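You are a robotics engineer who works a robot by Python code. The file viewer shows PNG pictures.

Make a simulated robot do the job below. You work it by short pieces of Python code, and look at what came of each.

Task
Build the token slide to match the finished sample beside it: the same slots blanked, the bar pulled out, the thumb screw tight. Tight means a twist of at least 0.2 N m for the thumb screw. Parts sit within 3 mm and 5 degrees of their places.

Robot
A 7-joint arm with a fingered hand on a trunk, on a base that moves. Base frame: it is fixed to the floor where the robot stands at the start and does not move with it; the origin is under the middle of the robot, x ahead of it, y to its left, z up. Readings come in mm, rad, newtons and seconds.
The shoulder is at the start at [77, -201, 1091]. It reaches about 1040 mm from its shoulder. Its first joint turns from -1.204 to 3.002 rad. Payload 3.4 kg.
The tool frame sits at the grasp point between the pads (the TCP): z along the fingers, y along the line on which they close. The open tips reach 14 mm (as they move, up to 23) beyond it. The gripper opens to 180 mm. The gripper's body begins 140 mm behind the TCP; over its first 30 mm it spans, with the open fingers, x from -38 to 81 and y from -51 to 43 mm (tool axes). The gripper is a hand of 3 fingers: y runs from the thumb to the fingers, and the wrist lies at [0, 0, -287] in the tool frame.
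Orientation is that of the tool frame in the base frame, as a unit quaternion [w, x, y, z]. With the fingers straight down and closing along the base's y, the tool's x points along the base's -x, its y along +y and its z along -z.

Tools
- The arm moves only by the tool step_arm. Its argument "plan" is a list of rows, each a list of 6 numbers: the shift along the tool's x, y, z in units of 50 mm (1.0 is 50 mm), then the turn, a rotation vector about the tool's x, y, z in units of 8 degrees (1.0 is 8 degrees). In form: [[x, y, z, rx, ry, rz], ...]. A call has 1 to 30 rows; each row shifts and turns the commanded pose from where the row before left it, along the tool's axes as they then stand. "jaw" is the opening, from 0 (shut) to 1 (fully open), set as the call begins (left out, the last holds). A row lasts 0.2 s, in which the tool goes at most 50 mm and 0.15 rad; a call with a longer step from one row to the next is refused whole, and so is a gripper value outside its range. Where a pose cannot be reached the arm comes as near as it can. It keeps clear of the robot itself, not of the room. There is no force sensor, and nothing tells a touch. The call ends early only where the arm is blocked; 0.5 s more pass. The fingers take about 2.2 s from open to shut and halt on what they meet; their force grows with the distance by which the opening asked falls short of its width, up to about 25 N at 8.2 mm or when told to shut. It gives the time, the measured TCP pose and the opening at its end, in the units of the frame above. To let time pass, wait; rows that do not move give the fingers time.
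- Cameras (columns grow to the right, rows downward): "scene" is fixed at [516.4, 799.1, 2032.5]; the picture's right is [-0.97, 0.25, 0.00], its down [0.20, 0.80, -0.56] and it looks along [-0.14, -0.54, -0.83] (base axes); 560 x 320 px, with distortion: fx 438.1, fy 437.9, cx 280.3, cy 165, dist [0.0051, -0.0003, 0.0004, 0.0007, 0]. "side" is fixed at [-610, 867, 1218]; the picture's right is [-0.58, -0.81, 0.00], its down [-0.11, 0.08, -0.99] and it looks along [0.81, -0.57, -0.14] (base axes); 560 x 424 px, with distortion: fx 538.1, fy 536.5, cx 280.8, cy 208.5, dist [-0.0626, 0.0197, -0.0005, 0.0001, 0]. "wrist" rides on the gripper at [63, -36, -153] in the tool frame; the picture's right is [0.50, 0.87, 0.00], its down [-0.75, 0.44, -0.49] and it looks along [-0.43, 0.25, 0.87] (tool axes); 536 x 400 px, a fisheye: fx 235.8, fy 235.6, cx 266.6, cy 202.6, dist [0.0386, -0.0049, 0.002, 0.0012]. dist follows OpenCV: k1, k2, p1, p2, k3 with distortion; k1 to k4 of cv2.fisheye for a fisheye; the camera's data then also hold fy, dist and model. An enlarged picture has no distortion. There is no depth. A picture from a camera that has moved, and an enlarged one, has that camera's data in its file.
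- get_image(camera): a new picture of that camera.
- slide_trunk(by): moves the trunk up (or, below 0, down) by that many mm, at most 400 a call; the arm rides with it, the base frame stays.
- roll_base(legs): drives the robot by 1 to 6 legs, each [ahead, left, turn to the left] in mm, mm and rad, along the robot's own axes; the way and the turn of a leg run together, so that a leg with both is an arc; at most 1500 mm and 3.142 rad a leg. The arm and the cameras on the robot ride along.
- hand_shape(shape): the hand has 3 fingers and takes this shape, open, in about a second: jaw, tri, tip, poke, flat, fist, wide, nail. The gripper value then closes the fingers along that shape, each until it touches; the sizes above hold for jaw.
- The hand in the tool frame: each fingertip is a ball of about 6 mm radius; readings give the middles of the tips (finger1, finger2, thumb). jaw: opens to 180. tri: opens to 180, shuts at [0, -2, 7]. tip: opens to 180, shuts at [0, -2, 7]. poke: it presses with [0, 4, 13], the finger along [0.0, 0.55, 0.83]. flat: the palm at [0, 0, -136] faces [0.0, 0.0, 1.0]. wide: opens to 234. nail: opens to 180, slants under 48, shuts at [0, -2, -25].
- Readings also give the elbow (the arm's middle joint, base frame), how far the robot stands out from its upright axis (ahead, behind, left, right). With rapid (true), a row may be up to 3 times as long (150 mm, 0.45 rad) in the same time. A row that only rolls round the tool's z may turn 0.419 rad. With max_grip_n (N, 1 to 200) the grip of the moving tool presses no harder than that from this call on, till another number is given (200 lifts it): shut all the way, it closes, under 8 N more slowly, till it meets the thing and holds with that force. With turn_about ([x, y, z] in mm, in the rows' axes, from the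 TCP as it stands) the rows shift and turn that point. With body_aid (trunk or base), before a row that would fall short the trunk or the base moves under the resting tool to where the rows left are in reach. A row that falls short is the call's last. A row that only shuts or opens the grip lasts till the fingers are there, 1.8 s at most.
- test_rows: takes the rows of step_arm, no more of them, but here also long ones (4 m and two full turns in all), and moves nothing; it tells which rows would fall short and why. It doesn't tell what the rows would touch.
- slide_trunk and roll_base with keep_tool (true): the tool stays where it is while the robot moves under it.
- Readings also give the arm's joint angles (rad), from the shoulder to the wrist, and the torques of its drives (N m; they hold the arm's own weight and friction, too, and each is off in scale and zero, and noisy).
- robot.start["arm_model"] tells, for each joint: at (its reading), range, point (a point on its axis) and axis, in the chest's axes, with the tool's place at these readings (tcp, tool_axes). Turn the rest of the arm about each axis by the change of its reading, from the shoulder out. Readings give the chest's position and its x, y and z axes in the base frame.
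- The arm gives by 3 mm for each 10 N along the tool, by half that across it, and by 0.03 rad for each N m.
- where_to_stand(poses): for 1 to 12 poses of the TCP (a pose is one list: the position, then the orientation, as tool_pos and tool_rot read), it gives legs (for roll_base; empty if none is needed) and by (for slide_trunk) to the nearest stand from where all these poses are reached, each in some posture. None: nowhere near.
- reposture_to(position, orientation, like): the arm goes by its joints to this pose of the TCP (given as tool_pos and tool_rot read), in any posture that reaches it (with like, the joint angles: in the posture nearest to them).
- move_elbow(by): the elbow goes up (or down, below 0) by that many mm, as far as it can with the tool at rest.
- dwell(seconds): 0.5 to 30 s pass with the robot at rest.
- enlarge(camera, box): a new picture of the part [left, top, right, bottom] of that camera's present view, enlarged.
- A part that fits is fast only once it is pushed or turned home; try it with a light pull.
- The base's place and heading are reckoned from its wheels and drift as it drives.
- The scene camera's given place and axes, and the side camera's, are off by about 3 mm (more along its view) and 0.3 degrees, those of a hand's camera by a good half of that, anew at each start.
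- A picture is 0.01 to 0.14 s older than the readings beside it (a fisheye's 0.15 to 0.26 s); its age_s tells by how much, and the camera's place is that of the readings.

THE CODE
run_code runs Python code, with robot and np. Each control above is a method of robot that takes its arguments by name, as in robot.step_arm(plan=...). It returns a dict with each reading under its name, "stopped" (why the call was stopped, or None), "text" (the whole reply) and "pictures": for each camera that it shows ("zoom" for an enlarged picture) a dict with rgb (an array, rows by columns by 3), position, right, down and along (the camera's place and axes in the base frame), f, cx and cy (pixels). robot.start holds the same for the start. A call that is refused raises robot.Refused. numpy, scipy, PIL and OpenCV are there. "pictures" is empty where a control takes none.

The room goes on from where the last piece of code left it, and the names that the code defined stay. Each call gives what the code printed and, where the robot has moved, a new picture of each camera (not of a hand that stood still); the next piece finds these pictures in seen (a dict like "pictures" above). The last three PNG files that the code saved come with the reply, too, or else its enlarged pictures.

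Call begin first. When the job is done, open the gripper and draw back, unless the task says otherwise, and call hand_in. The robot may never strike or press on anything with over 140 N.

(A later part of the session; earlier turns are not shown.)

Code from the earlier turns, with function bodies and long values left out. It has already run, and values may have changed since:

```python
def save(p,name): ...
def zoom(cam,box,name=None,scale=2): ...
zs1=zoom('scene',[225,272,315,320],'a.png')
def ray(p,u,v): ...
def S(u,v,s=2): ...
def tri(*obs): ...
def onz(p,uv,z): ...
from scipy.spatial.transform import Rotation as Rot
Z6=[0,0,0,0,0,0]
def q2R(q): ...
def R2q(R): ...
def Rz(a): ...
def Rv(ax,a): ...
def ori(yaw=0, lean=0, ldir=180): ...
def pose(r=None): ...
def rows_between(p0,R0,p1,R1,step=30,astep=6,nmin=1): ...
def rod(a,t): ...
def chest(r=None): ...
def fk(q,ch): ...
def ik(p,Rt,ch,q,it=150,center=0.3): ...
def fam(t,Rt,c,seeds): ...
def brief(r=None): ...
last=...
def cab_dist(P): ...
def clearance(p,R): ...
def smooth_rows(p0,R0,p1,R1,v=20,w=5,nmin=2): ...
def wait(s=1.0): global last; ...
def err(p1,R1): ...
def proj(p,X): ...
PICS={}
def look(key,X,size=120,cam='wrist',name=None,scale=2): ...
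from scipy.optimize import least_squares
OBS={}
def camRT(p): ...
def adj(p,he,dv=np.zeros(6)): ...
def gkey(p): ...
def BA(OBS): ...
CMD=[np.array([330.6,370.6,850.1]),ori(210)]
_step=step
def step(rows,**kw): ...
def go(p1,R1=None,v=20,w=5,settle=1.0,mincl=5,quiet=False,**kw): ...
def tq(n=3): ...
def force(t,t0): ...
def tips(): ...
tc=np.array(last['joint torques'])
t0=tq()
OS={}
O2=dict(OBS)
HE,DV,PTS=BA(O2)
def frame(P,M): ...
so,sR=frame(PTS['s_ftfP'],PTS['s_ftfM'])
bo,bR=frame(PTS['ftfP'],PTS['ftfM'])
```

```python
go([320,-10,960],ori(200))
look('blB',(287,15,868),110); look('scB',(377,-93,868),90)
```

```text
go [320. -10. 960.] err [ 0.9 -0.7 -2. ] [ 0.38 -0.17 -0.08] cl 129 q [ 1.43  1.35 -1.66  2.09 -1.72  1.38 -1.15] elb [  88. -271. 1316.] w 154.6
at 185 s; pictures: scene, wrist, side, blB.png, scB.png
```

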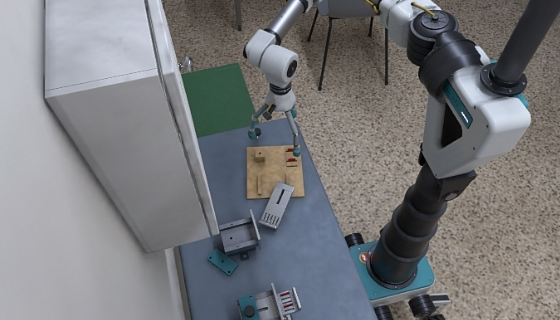

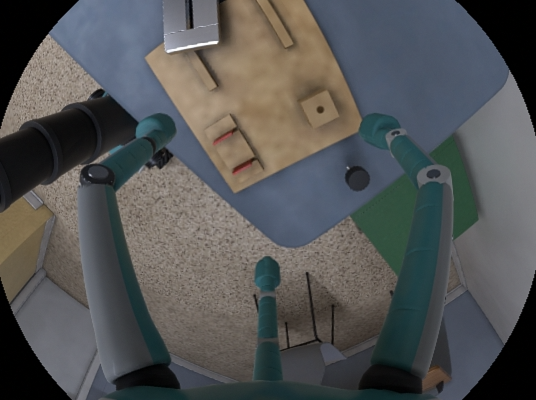

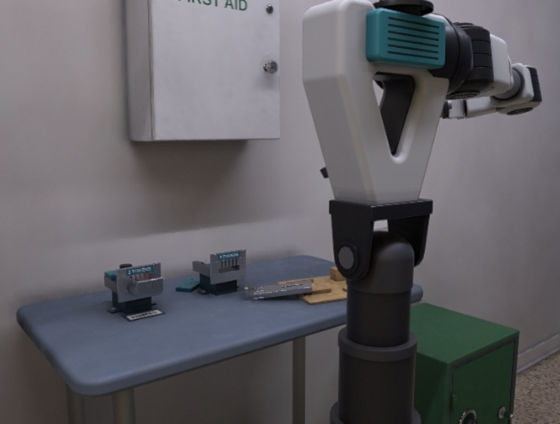

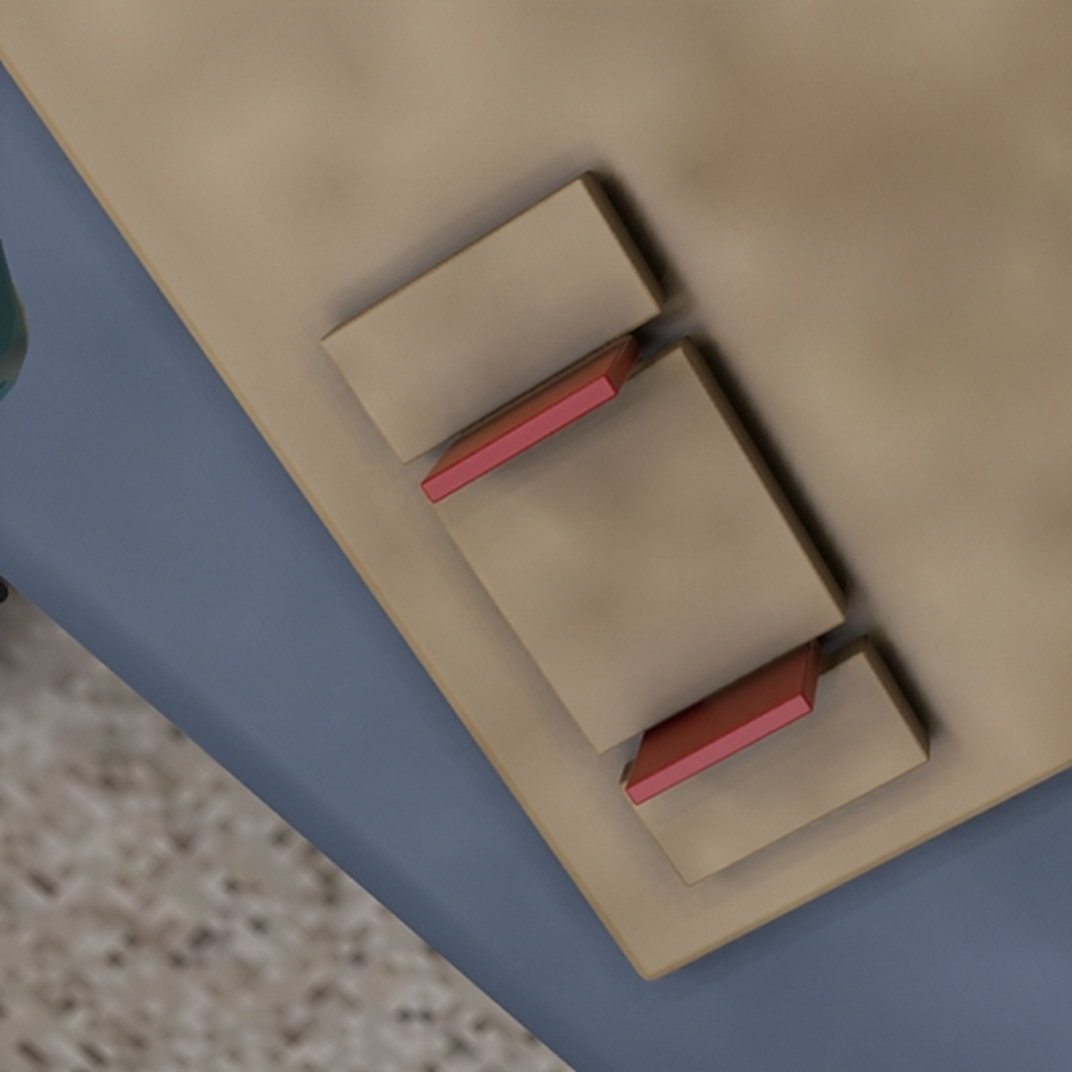

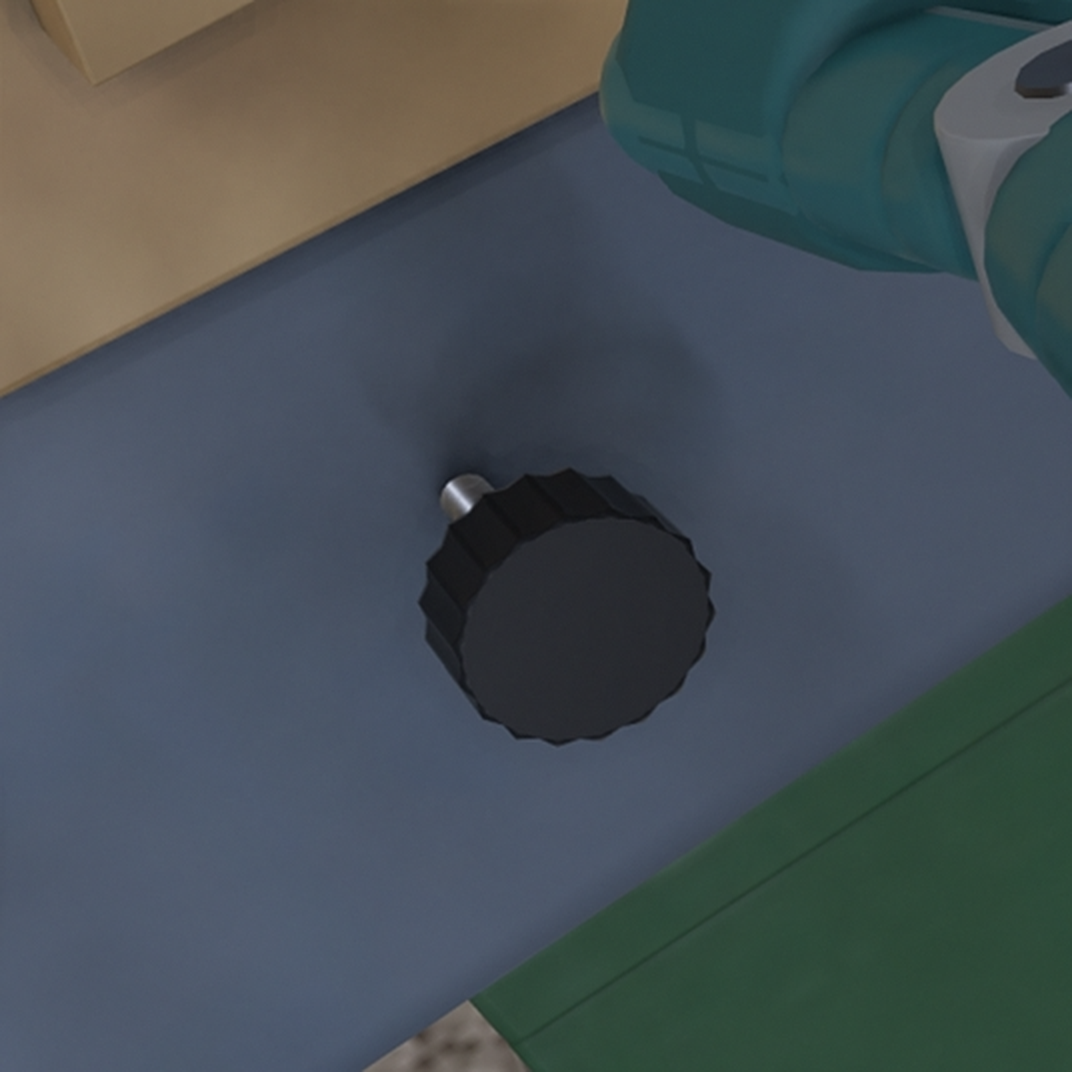

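```python
def W(k): 
    p=PICS[k]; return adj(p,HE) if p['cam']=='wrist' else adj(p,np.zeros(6),DV[p['cam']])
def T(**kw): return tri(*[(W(k),S(*uv)) for k,uv in kw.items()])
for n,a,b in [('b2 +x-y',(440,325),(811,710)),('b2 +x+y',(435,347),(801,693)),('b2 -x+y',(656,386),(626,788)),('b2 -x-y',(661,364),(636,805)),('b1 +x-y',(350,670),(617,393)),('b1 +x+y',(346,687),(606,374)),('b1 -x+y',(552,723),(422,484)),('b1 -x-y',(556,704),(434,503)),('holder',(257,745),(583,177)),('holder2',(538,793),(321,340)),('board',(878,82),(649,980))]:
    print(n,*T(blA=a,blB=b))
print('screw',*T(scA=(538,566),scB=(586,631)))
zt=T(scA=(538,566),scB=(586,631))[0][2]
print('knob dia',np.linalg.norm(onz(W('scA'),S(524,417),zt)-onz(W('scA'),S(552,716),zt)), 'tip',onz(W('scB'),S(464,497),841))
# bar model: s from handle back toward the rear end, y to the left (looking toward rear), z=0 top face
BARM={}
for n,s in dict(l0=141.3,l1=123.9,l2=72.8,l3=34.3,l4=9.6).items(): BARM[n+'A']=np.array([s,27.6,0]); BARM[n+'B']=np.array([s,-27.6,0])
BARM.update(srA=np.array([123.9,3.8,0]),srB=np.array([123.9,-3.8,0]),sfA=np.array([72.8,3.8,0]),sfB=np.array([72.8,-3.8,0]))
def kabsch(M,X):
    M=np.array(M);X=np.array(X);Rr,e=Rot.align_vectors(X-X.mean(0),M-M.mean(0)); Rr=Rr.as_matrix(); return X.mean(0)-Rr@M.mean(0),Rr,e/np.sqrt(len(M))
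ns=list(BARM); bt,bRr,e=kabsch([BARM[n] for n in ns],[PTS[n] for n in ns]); print(bt,Rot.from_matrix(bRr).as_euler('ZYX',degrees=True),e)
```

```text
b2 +x-y [297.  -12.  868.3] [0.3, 0.3]
b2 +x+y [297.5  -9.8 868.5] [0.2, 0.2]
b2 -x+y [274.3  -5.4 868.2] [0.2, 0.2]
b2 -x-y [273.8  -7.7 868.1] [0.4, 0.4]
b1 +x-y [304.6  27.4 868. ] [0.2, 0.2]
b1 +x+y [304.9  29.5 867.9] [0.1, 0.1]
b1 -x+y [281.7  33.9 868.1] [0.1, 0.1]
b1 -x-y [281.4  31.6 868.1] [0.3, 0.3]
holder [313.6  44.9 852.4] [0.1, 0.1]
holder2 [279.5  51.5 852.6] [0.3, 0.3]
board [249.4 -31.4 846.5] [0.2, 0.2]
screw [381.2 -98.8 878.9] [0.1, 0.1]
knob dia 26.802984908401523 tip [380.6 -97.5 841. ]
[419.134 237.388 853.063] [-125.706   -7.923   -0.055] 0.3105624168452086
at 185 s; pictures: none, as the robot has not moved
```

```python
CMD[1]=Rot.from_rotvec(np.radians([0.34,-0.19,-0.05])).as_matrix()@CMD[1]; CMD[0]=CMD[0]+[0.8,-1.0,-2.5]
def learn(g=0.3):
    p,R=pose(); CMD[0]=CMD[0]+g*(p-CMD[0]); CMD[1]=Rot.from_rotvec(g*0.6*Rot.from_matrix(R@CMD[1].T).as_rotvec()).as_matrix()@CMD[1]
def gof(*a,**k): go(*a,**k); learn()
def J(r): return (2*r-12)/180
Rg=bRr@np.diag([1.,-1,-1]); pg=bt+bRr@[63,-11.2,1.5]
gof([340,100,990],ori(120),jaw=J(57))
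gof(pg-Rg[:,2]*100,Rg)
gof(pg-Rg[:,2]*45,Rg)
look('g1',bt+bRr@[65,0,0],190)
```

```text
go [340. 100. 990.] err [-1.1 -0.5  0.1] [0.   0.   0.16] cl 106 q [ 1.48  1.05 -1.62  2.1  -1.68  1.49  0.54] elb [ 192. -219. 1313.] w 101.6
go [381.9 204.6 962.3] err [-1.7 -0.3  0.5] [-0.01  0.02 -0.19] cl 70 q [ 1.43  0.62 -1.61  1.8  -1.69  1.62  1.82] elb [ 301. -100. 1285.] w 101.6
go [377.4 198.4 907.8] err [-2.5 -0.7  1.8] [-0.01  0.02 -0.19] cl 71 q [ 1.37  0.63 -1.64  1.79 -1.75  1.56  1.81] elb [ 295. -103. 1250.] w 101.6
at 199 s; pictures: scene, wrist, side, g1.png
```

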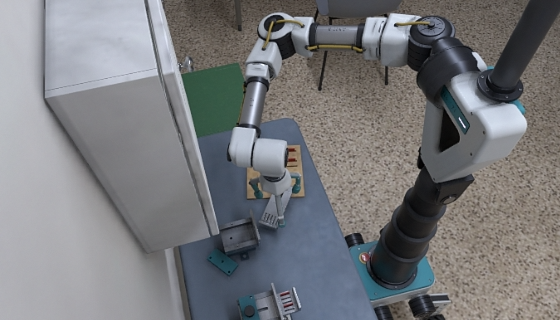

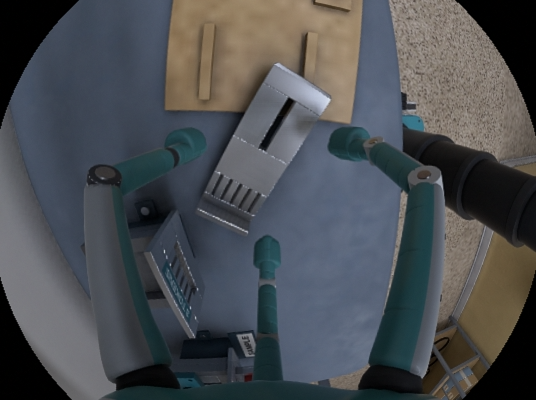

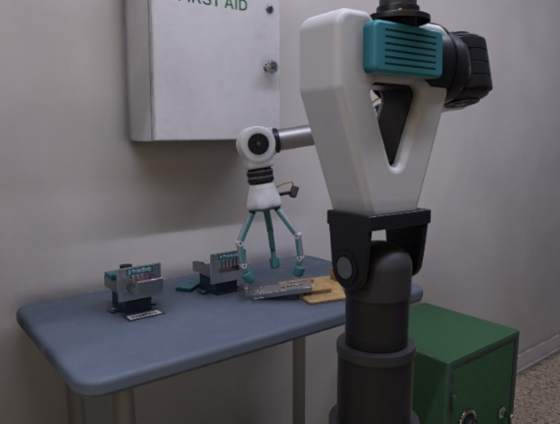

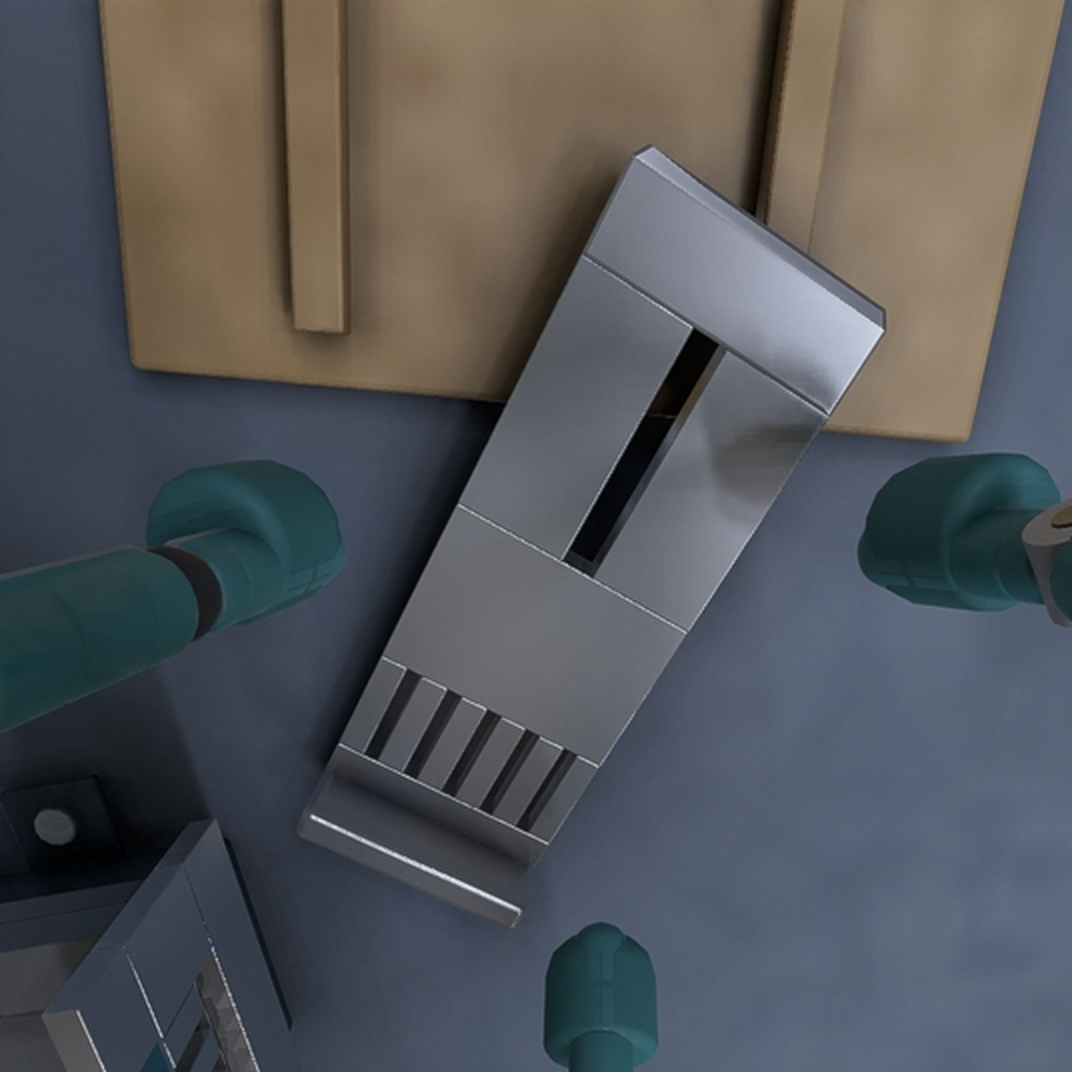

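```python
def pnp(k,M,obs,t0,R0,prior=None):
    q=W(k); ns=list(obs); P=np.array([M[n] for n in ns]); U=np.array([S(*obs[n]) for n in ns])
    def res(x):
        e=(proj(q,t0+x[:3]+P@(Rot.from_rotvec(x[3:]).as_matrix()@R0).T)-U).ravel()/0.6
        return e if prior is None else np.r_[e,x/np.array(prior)]
    s=least_squares(res,np.zeros(6),x_scale=[1,1,1,.01,.01,.01]); x=s.x
    return t0+x[:3],Rot.from_rotvec(x[3:]).as_matrix()@R0,np.sqrt((s.fun[:2*len(ns)]**2).mean())*0.6
def eul(R): return Rot.from_matrix(R).as_euler('ZYX',degrees=True).round(2)
t_,R_,e=pnp('g1',BARM,dict(l0A=(634,153),l0B=(884,330),l1A=(582,255),l1B=(829,415),l2A=(459,505),l2B=(688,632),l3A=(383,657),l3B=(599,767),l4A=(339,744),l4B=(549,845),srA=(693,327),srB=(727,349),sfA=(563,561),sfB=(594,578)),bt,bRr)
print(t_,eul(R_),e)
gof(pg-Rg[:,2]*20,Rg,v=10); t0=tq()
go(pg-Rg[:,2]*6,Rg,v=6); print(force(tq(),t0))
go(pg,Rg,v=4); print(force(tq(),t0))
look('g2',bt+bRr@[65,0,0],190); look('g2s',bt+bRr@[65,0,0]-[9,8,0],220,cam='side')
```

```text
[418.624 236.464 853.847] [-125.69   -7.64    0.4 ] 0.38456191200303463
go [375.4 195.7 883.1] err [ 1.2 -0.9  0.3] [-0.01  0.02 -0.19] cl 76 q [ 1.33  0.63 -1.66  1.77 -1.79  1.52  1.8 ] elb [ 293. -105. 1240.] w 101.6
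go [374.2 194.1 869.2] err [ 0.8  0.3 -1.3] [-0.01  0.02 -0.19] cl 80 q [ 1.31  0.63 -1.67  1.76 -1.81  1.5   1.8 ] elb [ 292. -100. 1235.] w 101.6
[ 0.068 -0.009  0.06 ]
go [373.7 193.4 863.2] err [-0.7 -0.4 -0.8] [-0.01  0.02 -0.19] cl 85 q [ 1.3   0.63 -1.67  1.76 -1.82  1.49  1.8 ] elb [ 291. -102. 1231.] w 101.6
[ 0.153 -0.046  0.365]
at 210 s; pictures: scene, wrist, side, g2.png, g2s.png
```

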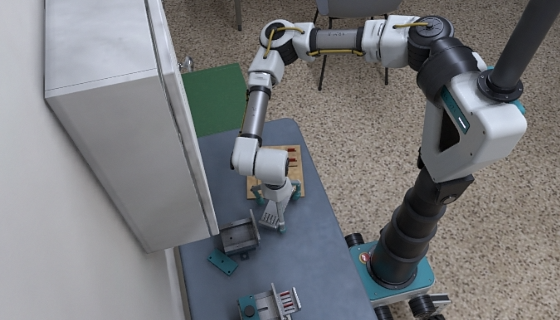

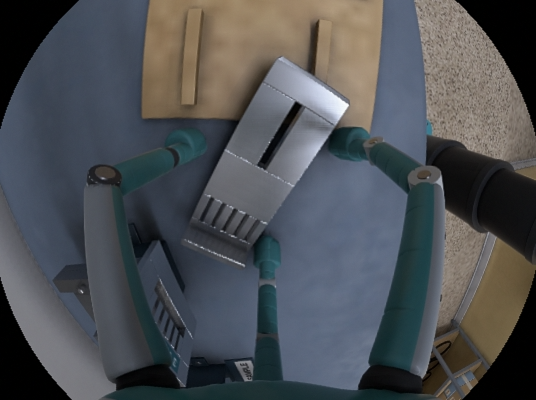

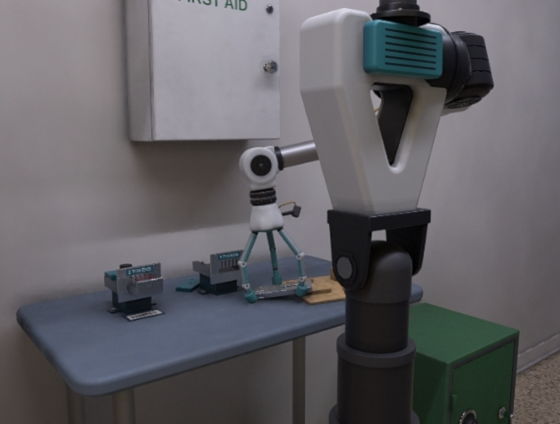

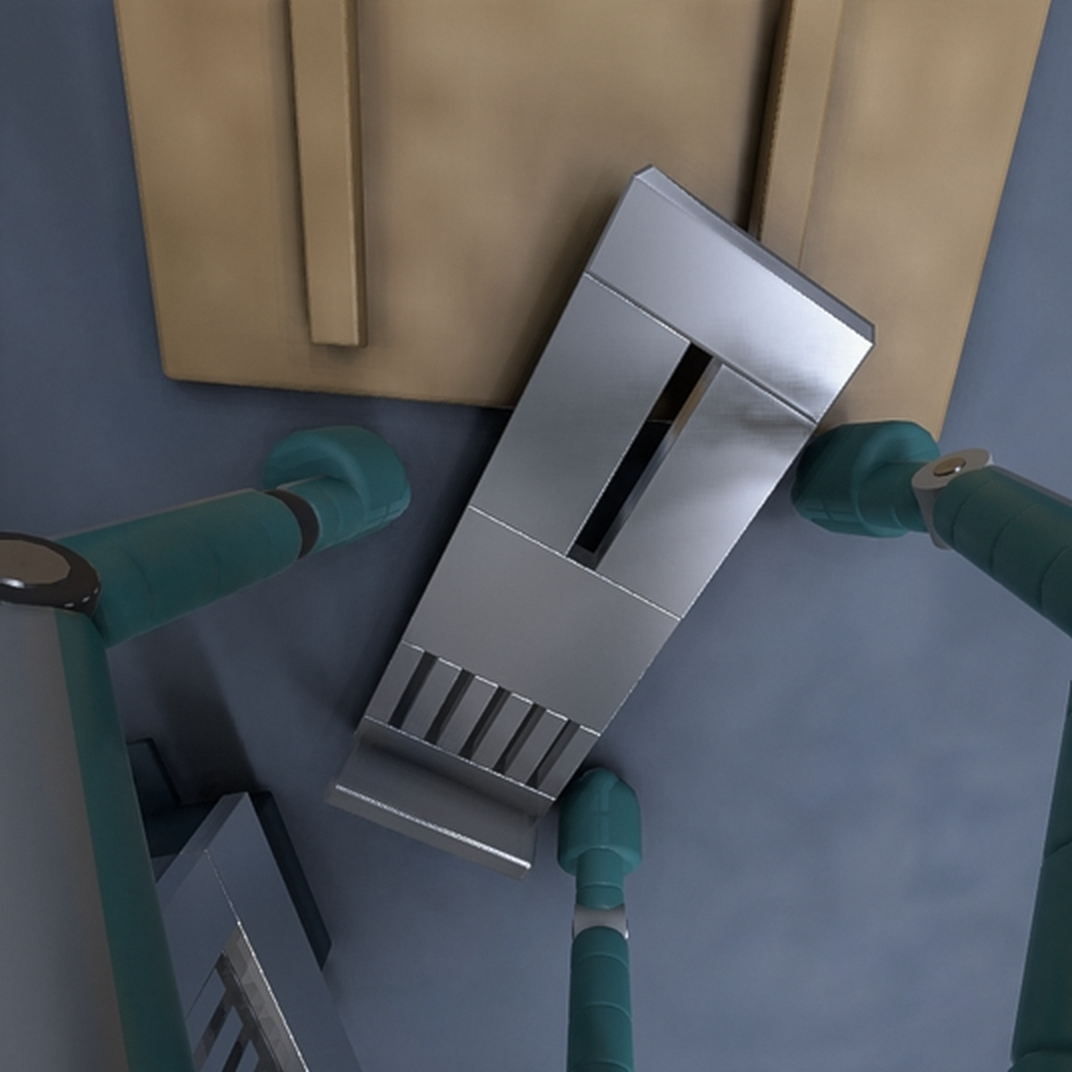

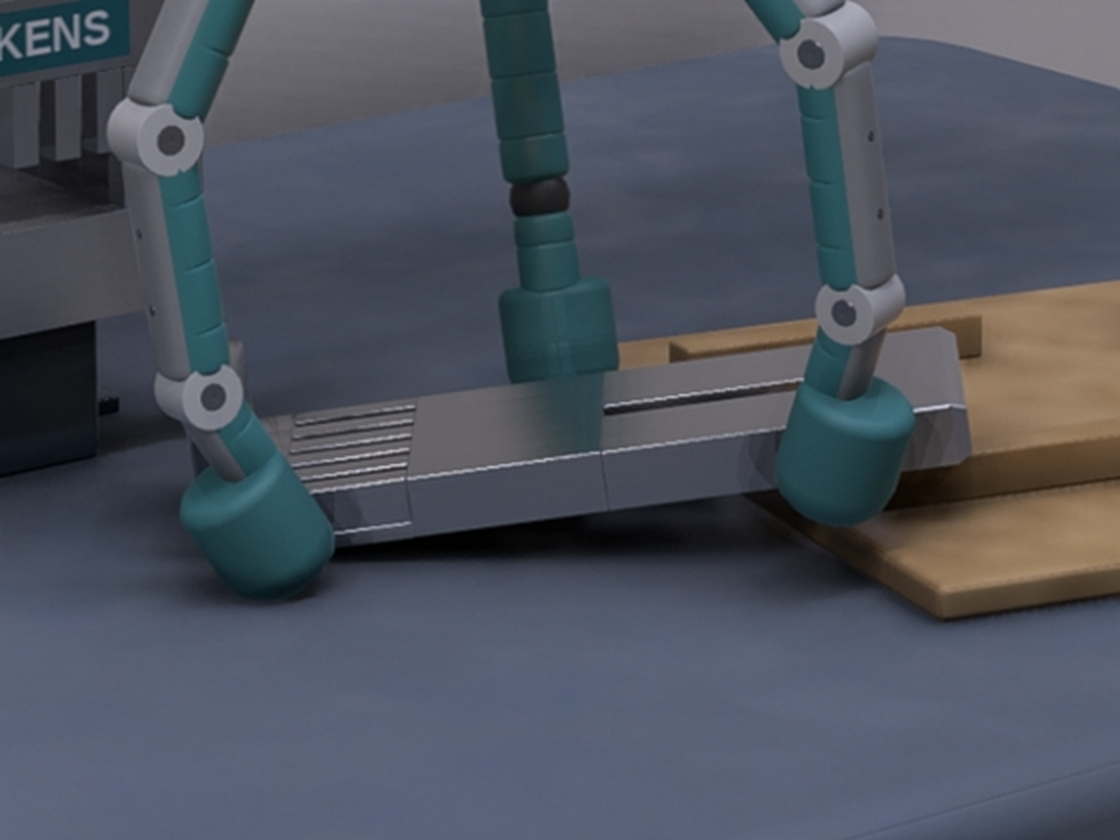

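```python
step([Z6],jaw=J(48)); print(*tips())
step([Z6],jaw=0,max_grip_n=15); print(*tips(),last['gripper_width'])
wait(1.5); print(*tips(),last['gripper_width']); print(force(tq(),t0))
look('g2',bt+bRr@[65,0,0],190); look('g2s',bt+bRr@[65,0,0]-[9,8,0],220,cam='side')
```

```text
r [48.6 48.1 48.3] z [7.  7.7 6.7]
r [40.2 43.7 46.3] z [7.6 7.5 7.8] 74.3
r [25.  26.6 47.1] z [4.2 6.6 7.3] 63.0
[-0.259  0.07  -0.504]
at 216 s; pictures: scene, wrist, side, g2.png, g2s.png
```

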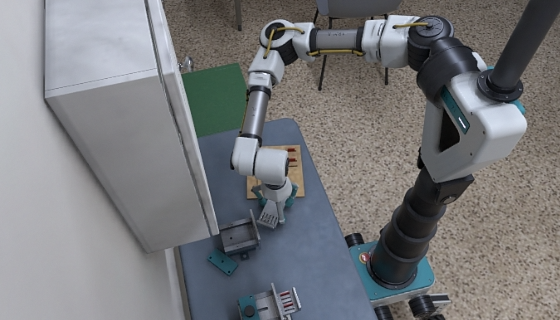

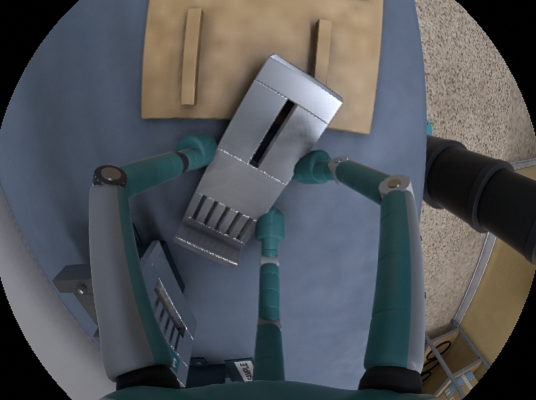

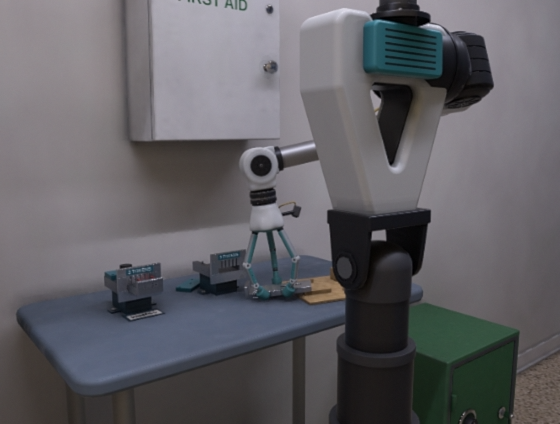

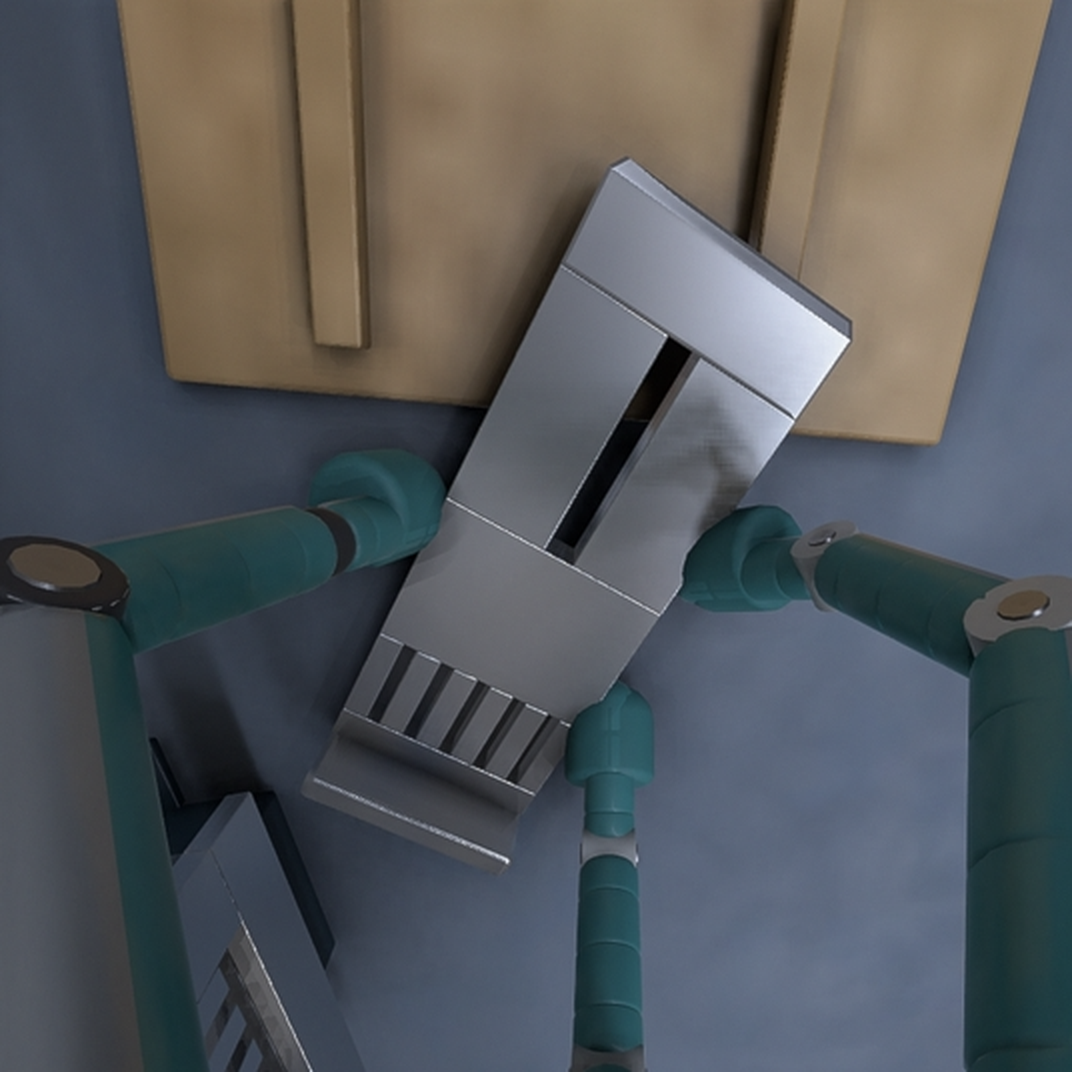

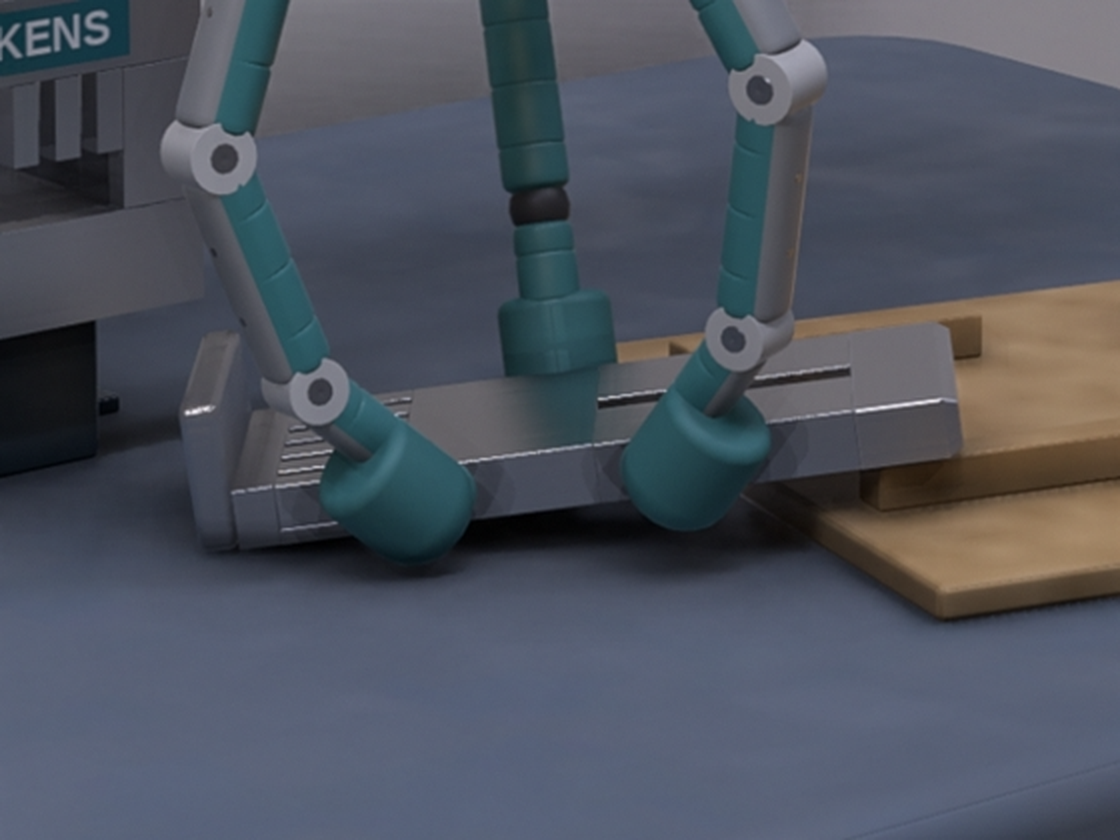

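```python
print(last['fingertips'],last['gripper_width']); wait(2); print(last['fingertips'],last['gripper_width'])
go(CMD[0]+[0,0,12],v=4); print(last['fingertips'],last['gripper_width'],force(tq(),t0))
wait(2); print(last['fingertips'],last['gripper_width'])
look('g3',bt+bRr@[65,0,10],190); look('g3s',bt+bRr@[65,0,10]-[9,8,0],220,cam='side')
```

```text
[[19.4, 15.2, 4.9], [-21.8, 15.1, 5.5], [-0.1, -47.8, 6.7]] 63.8
[[19.4, 15.2, 4.9], [-21.8, 15.1, 5.5], [-0.1, -47.8, 6.7]] 63.8
go [373.7 193.4 875.2] err [ 1.8  0.6 -1.7] [-0.01  0.03 -0.13] cl 84 q [ 1.31  0.63 -1.66  1.77 -1.8   1.51  1.8 ] elb [ 290. -105. 1237.] w 63.9
[[19.4, 15.2, 4.9], [-21.5, 15.4, 5.9], [-0.1, -47.8, 6.7]] 63.9 [ 0.103 -0.005 -2.097]
[[19.4, 15.2, 4.9], [-21.5, 15.4, 5.9], [-0.1, -47.8, 6.7]] 63.9
at 223 s; pictures: scene, wrist, side, g3.png, g3s.png
```

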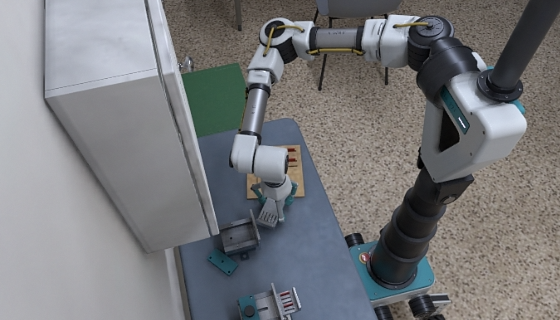

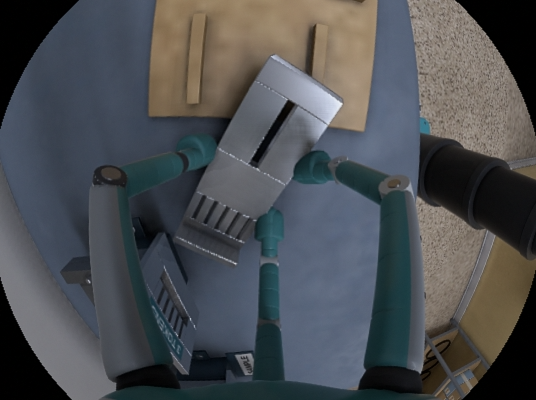

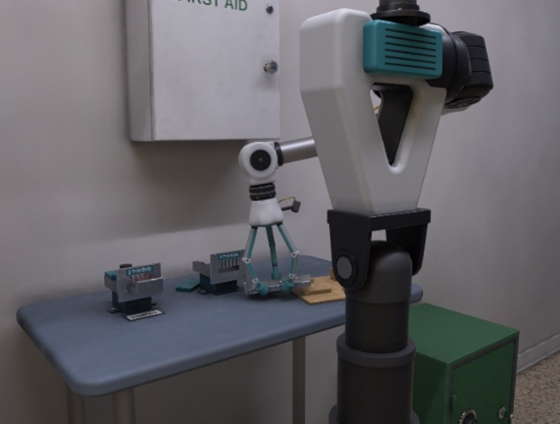

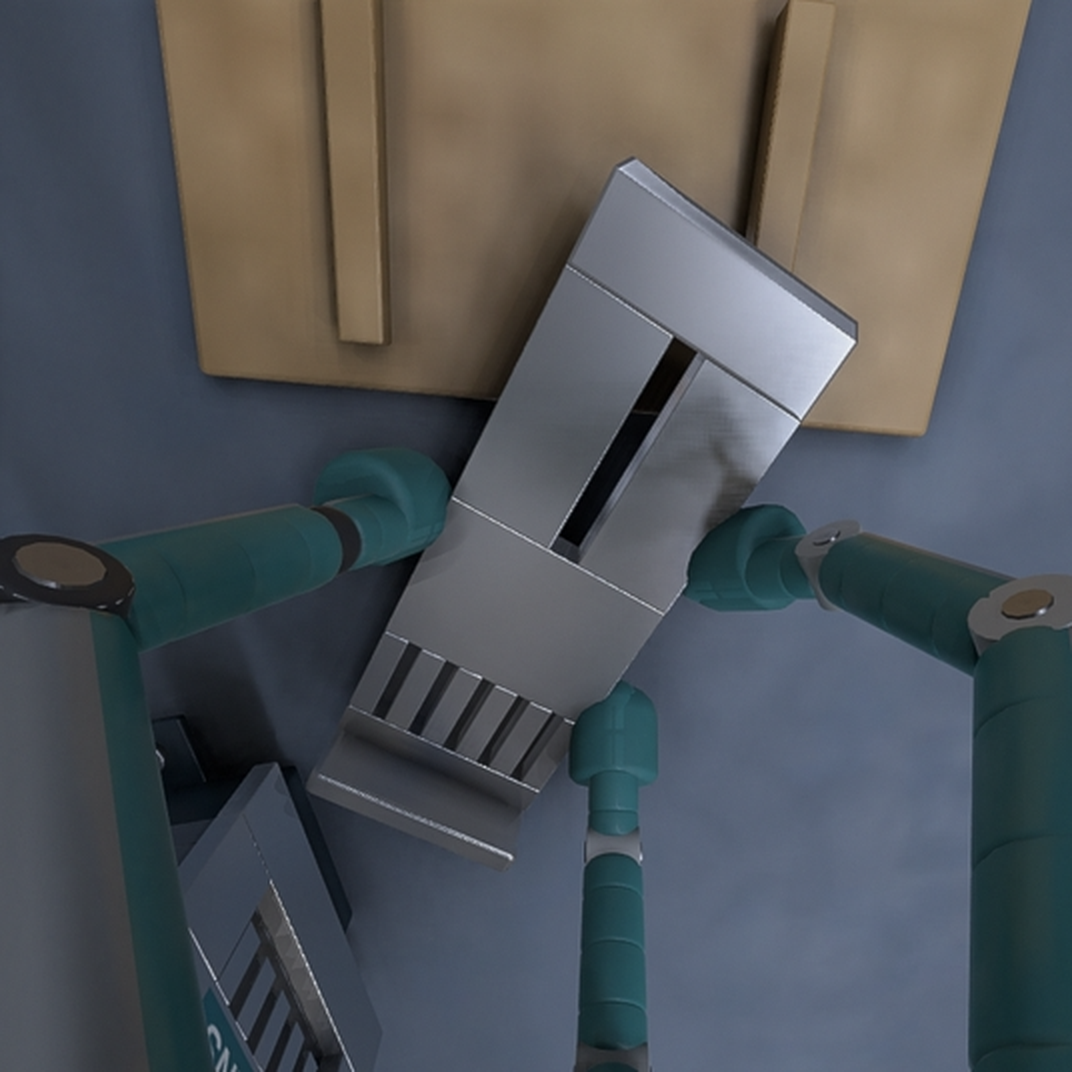

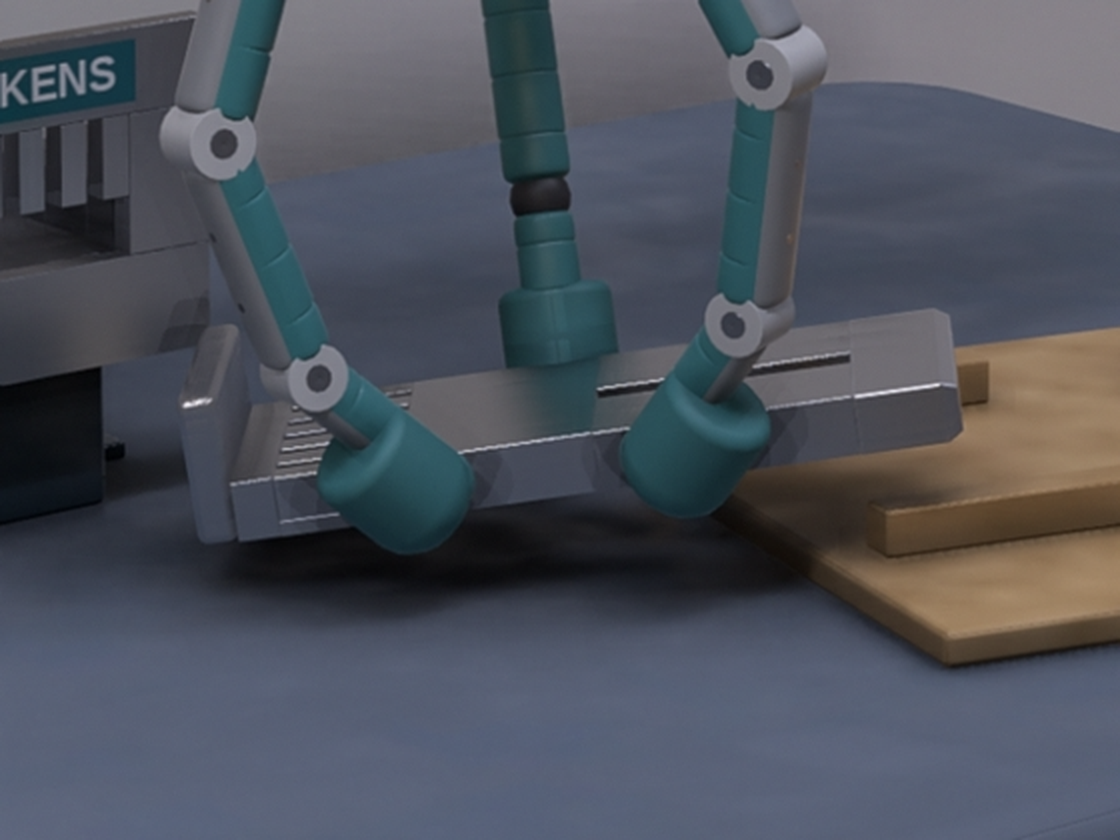

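```python
t_,R_,e=pnp('g3',BARM,dict(l0A=(618,168),l0B=(856,341),l1A=(567,264),l1B=(801,421),l2A=(452,497),l2B=(664,613),l3A=(387,632),l3B=(574,722),l4A=(350,707),l4B=(539,791),srA=(673,336),srB=(706,358),sfA=(551,549),sfB=(580,564)),bt,bRr)
print(t_,eul(R_),e)
def intool(k,t,R):
    p,Rt=PICS[k]['tool']; return Rt.T@(t-p),Rt.T@R
hb=intool('g3',t_,R_); print(hb[0],eul(hb[1]))
def toolfor(h,t,R):
    Rt=R@h[1].T; return np.array(t)-Rt@h[0],Rt
go(CMD[0]+[0,0,22],v=8,settle=0)
p1,R1=toolfor(hb,[370,300,895],Rz(-125.7)); go(p1,R1,v=12,w=3,settle=0); 
p1,R1=toolfor(hb,[275,330,885],Rz(2.9)); go(p1,R1,v=12,w=5); print(last['fingertips'])
look('g4',[345,333,885],190); look('g4s',np.array([345,333,885])-[9,8,0],220,cam='side')
```

```text
[425.624 236.006 862.181] [-126.71   -8.33    1.69] 1.1382656218848517
[-64.334 -16.068   2.381] [   0.88    0.48 -178.15]
go [373.7 193.4 897.2] err [-0.1  0.5  0.1] [-0.11 -0.03 -0.18] cl 79 q [ 1.34  0.64 -1.64  1.8  -1.78  1.54  1.8 ] elb [ 294. -110. 1249.] w 19.5
go [320.1 256.3 897.3] err [ 2.  -2.  -0.3] [-0.31  0.03  0.02] cl 81 q [ 1.31  0.62 -1.63  1.98 -1.83  1.45  2.  ] elb [ 295.  -97. 1232.] w 0.0
go [340.3 318.3 887.3] err [ 0.5 -0.1 -0. ] [ 0.04 -0.45 -0.09] cl 134 q [ 1.43  0.38 -1.79  1.81 -1.78  1.37 -0.16] elb [ 341.  -14. 1265.] w 0.0
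[[4.4, 1.4, 6.8], [-4.4, 1.6, 7.2], [-0.2, -5.2, 5.8]]
at 238 s; pictures: scene, wrist, side, g4.png, g4s.png
```

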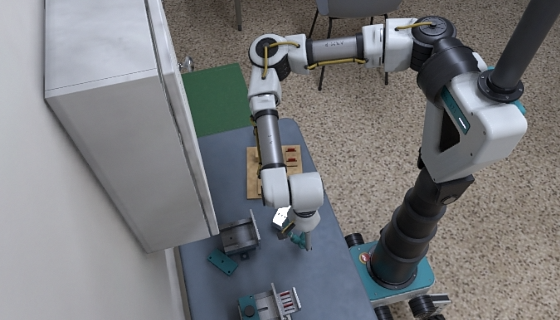

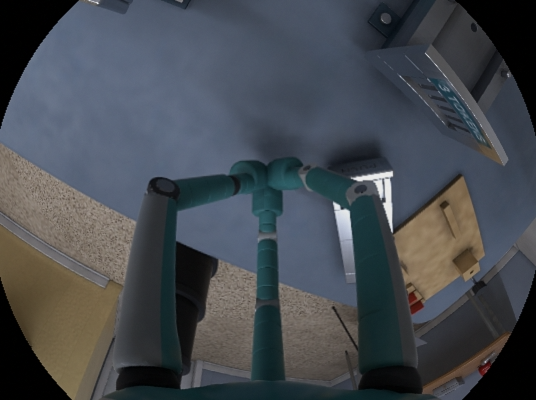

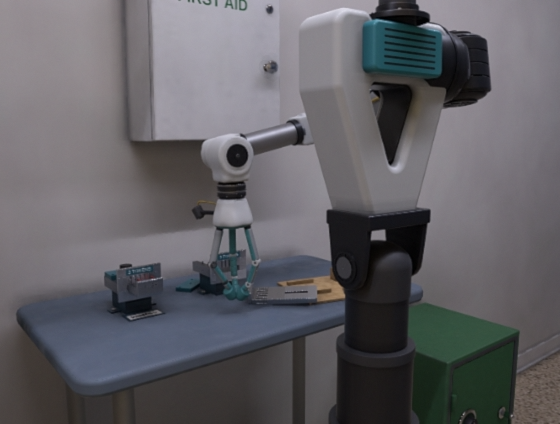

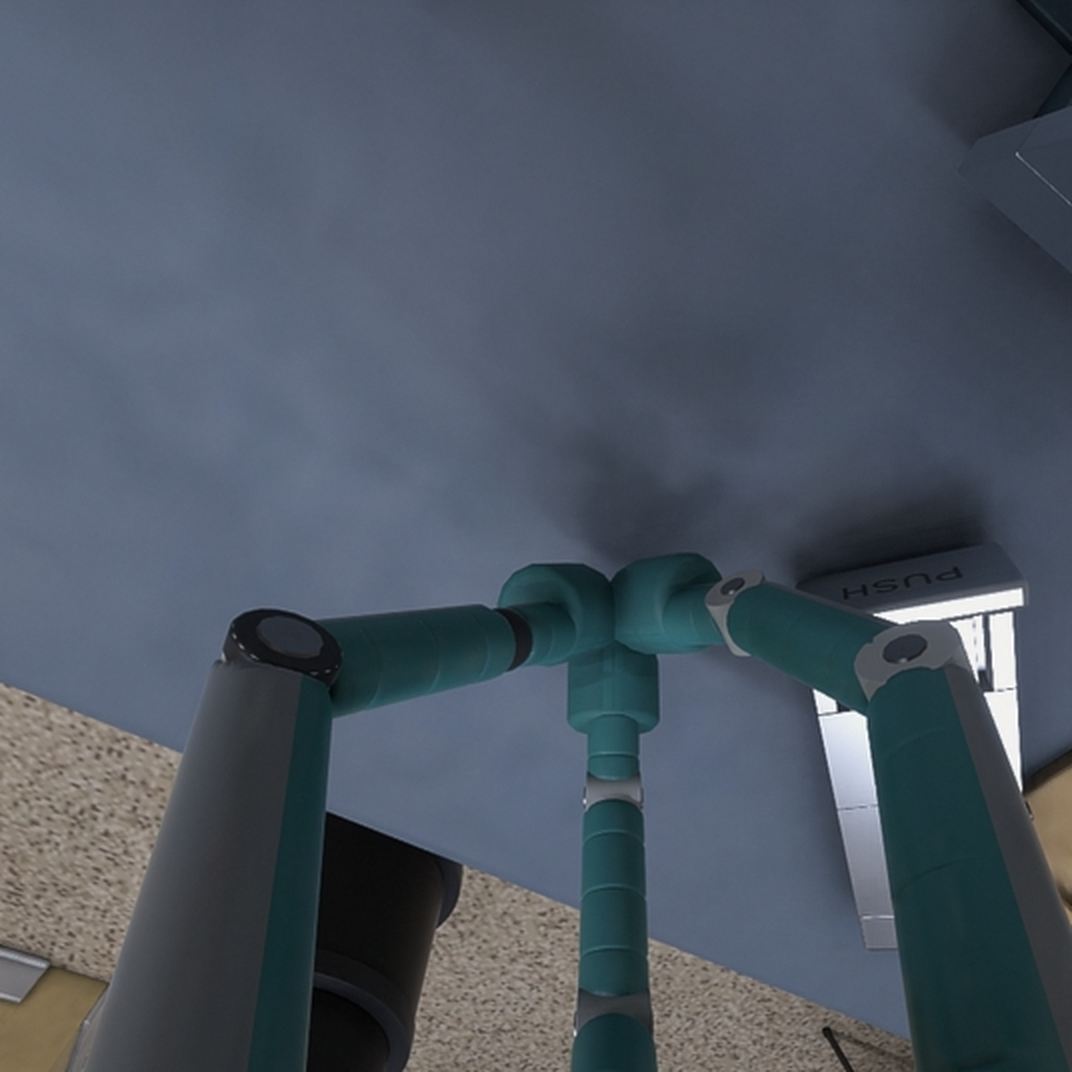

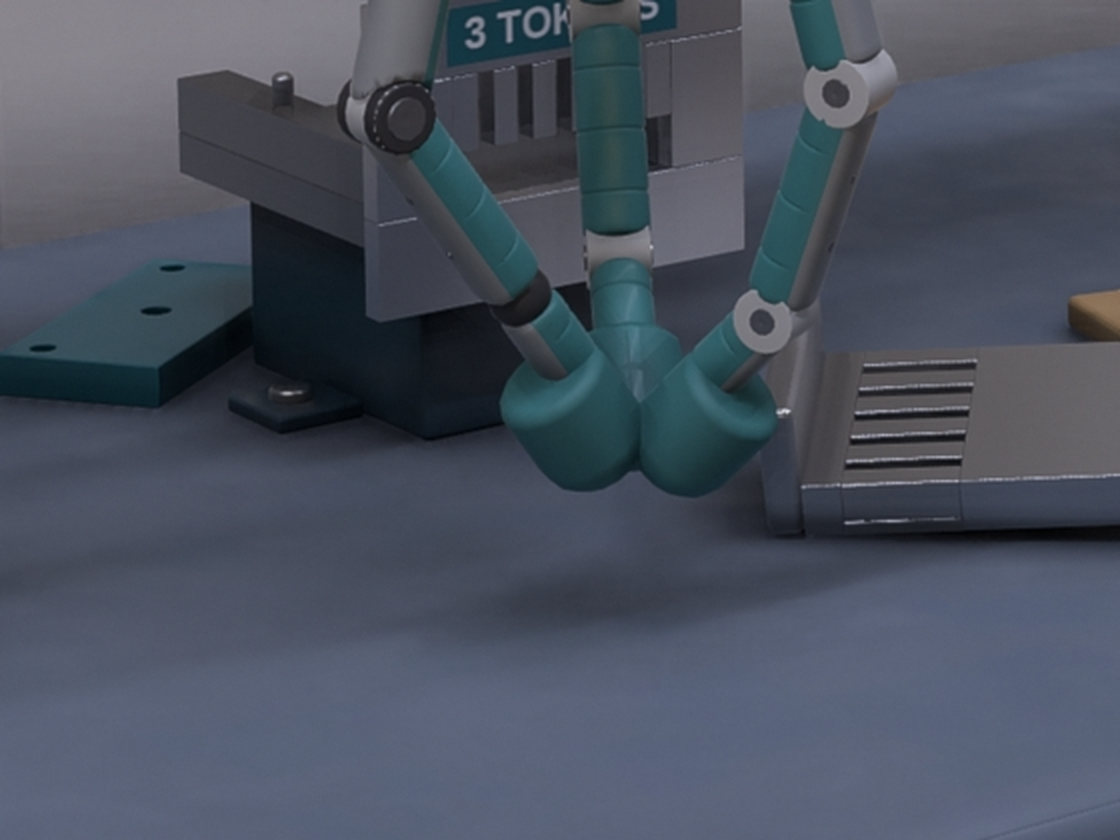

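```python
gof([335,290,930],ori(182.9),jaw=0.0)
gof([320,230,950],ori(150),jaw=0.7)
look('h1',[310,215,853],200); look('h1s',np.array([310,200,853])-[9,8,0],260,cam='side'); look('h1c',np.array([330,120,853]),420,cam='scene')
```

```text
go [335. 290. 930.] err [ 0.  -0.4 -1. ] [-0.11 -0.23  0.19] cl 135 q [ 1.5   0.49 -1.74  1.94 -1.72  1.4  -0.16] elb [ 331.  -53. 1285.] w 0.0
go [320. 230. 950.] err [ 0.2 -1.1  0. ] [ 0.    0.   -0.13] cl 133 q [ 1.5   0.68 -1.7   2.07 -1.71  1.44  0.37] elb [ 293. -119. 1289.] w 127.3
at 244 s; pictures: scene, wrist, side, h1.png, h1s.png, h1c.png
```

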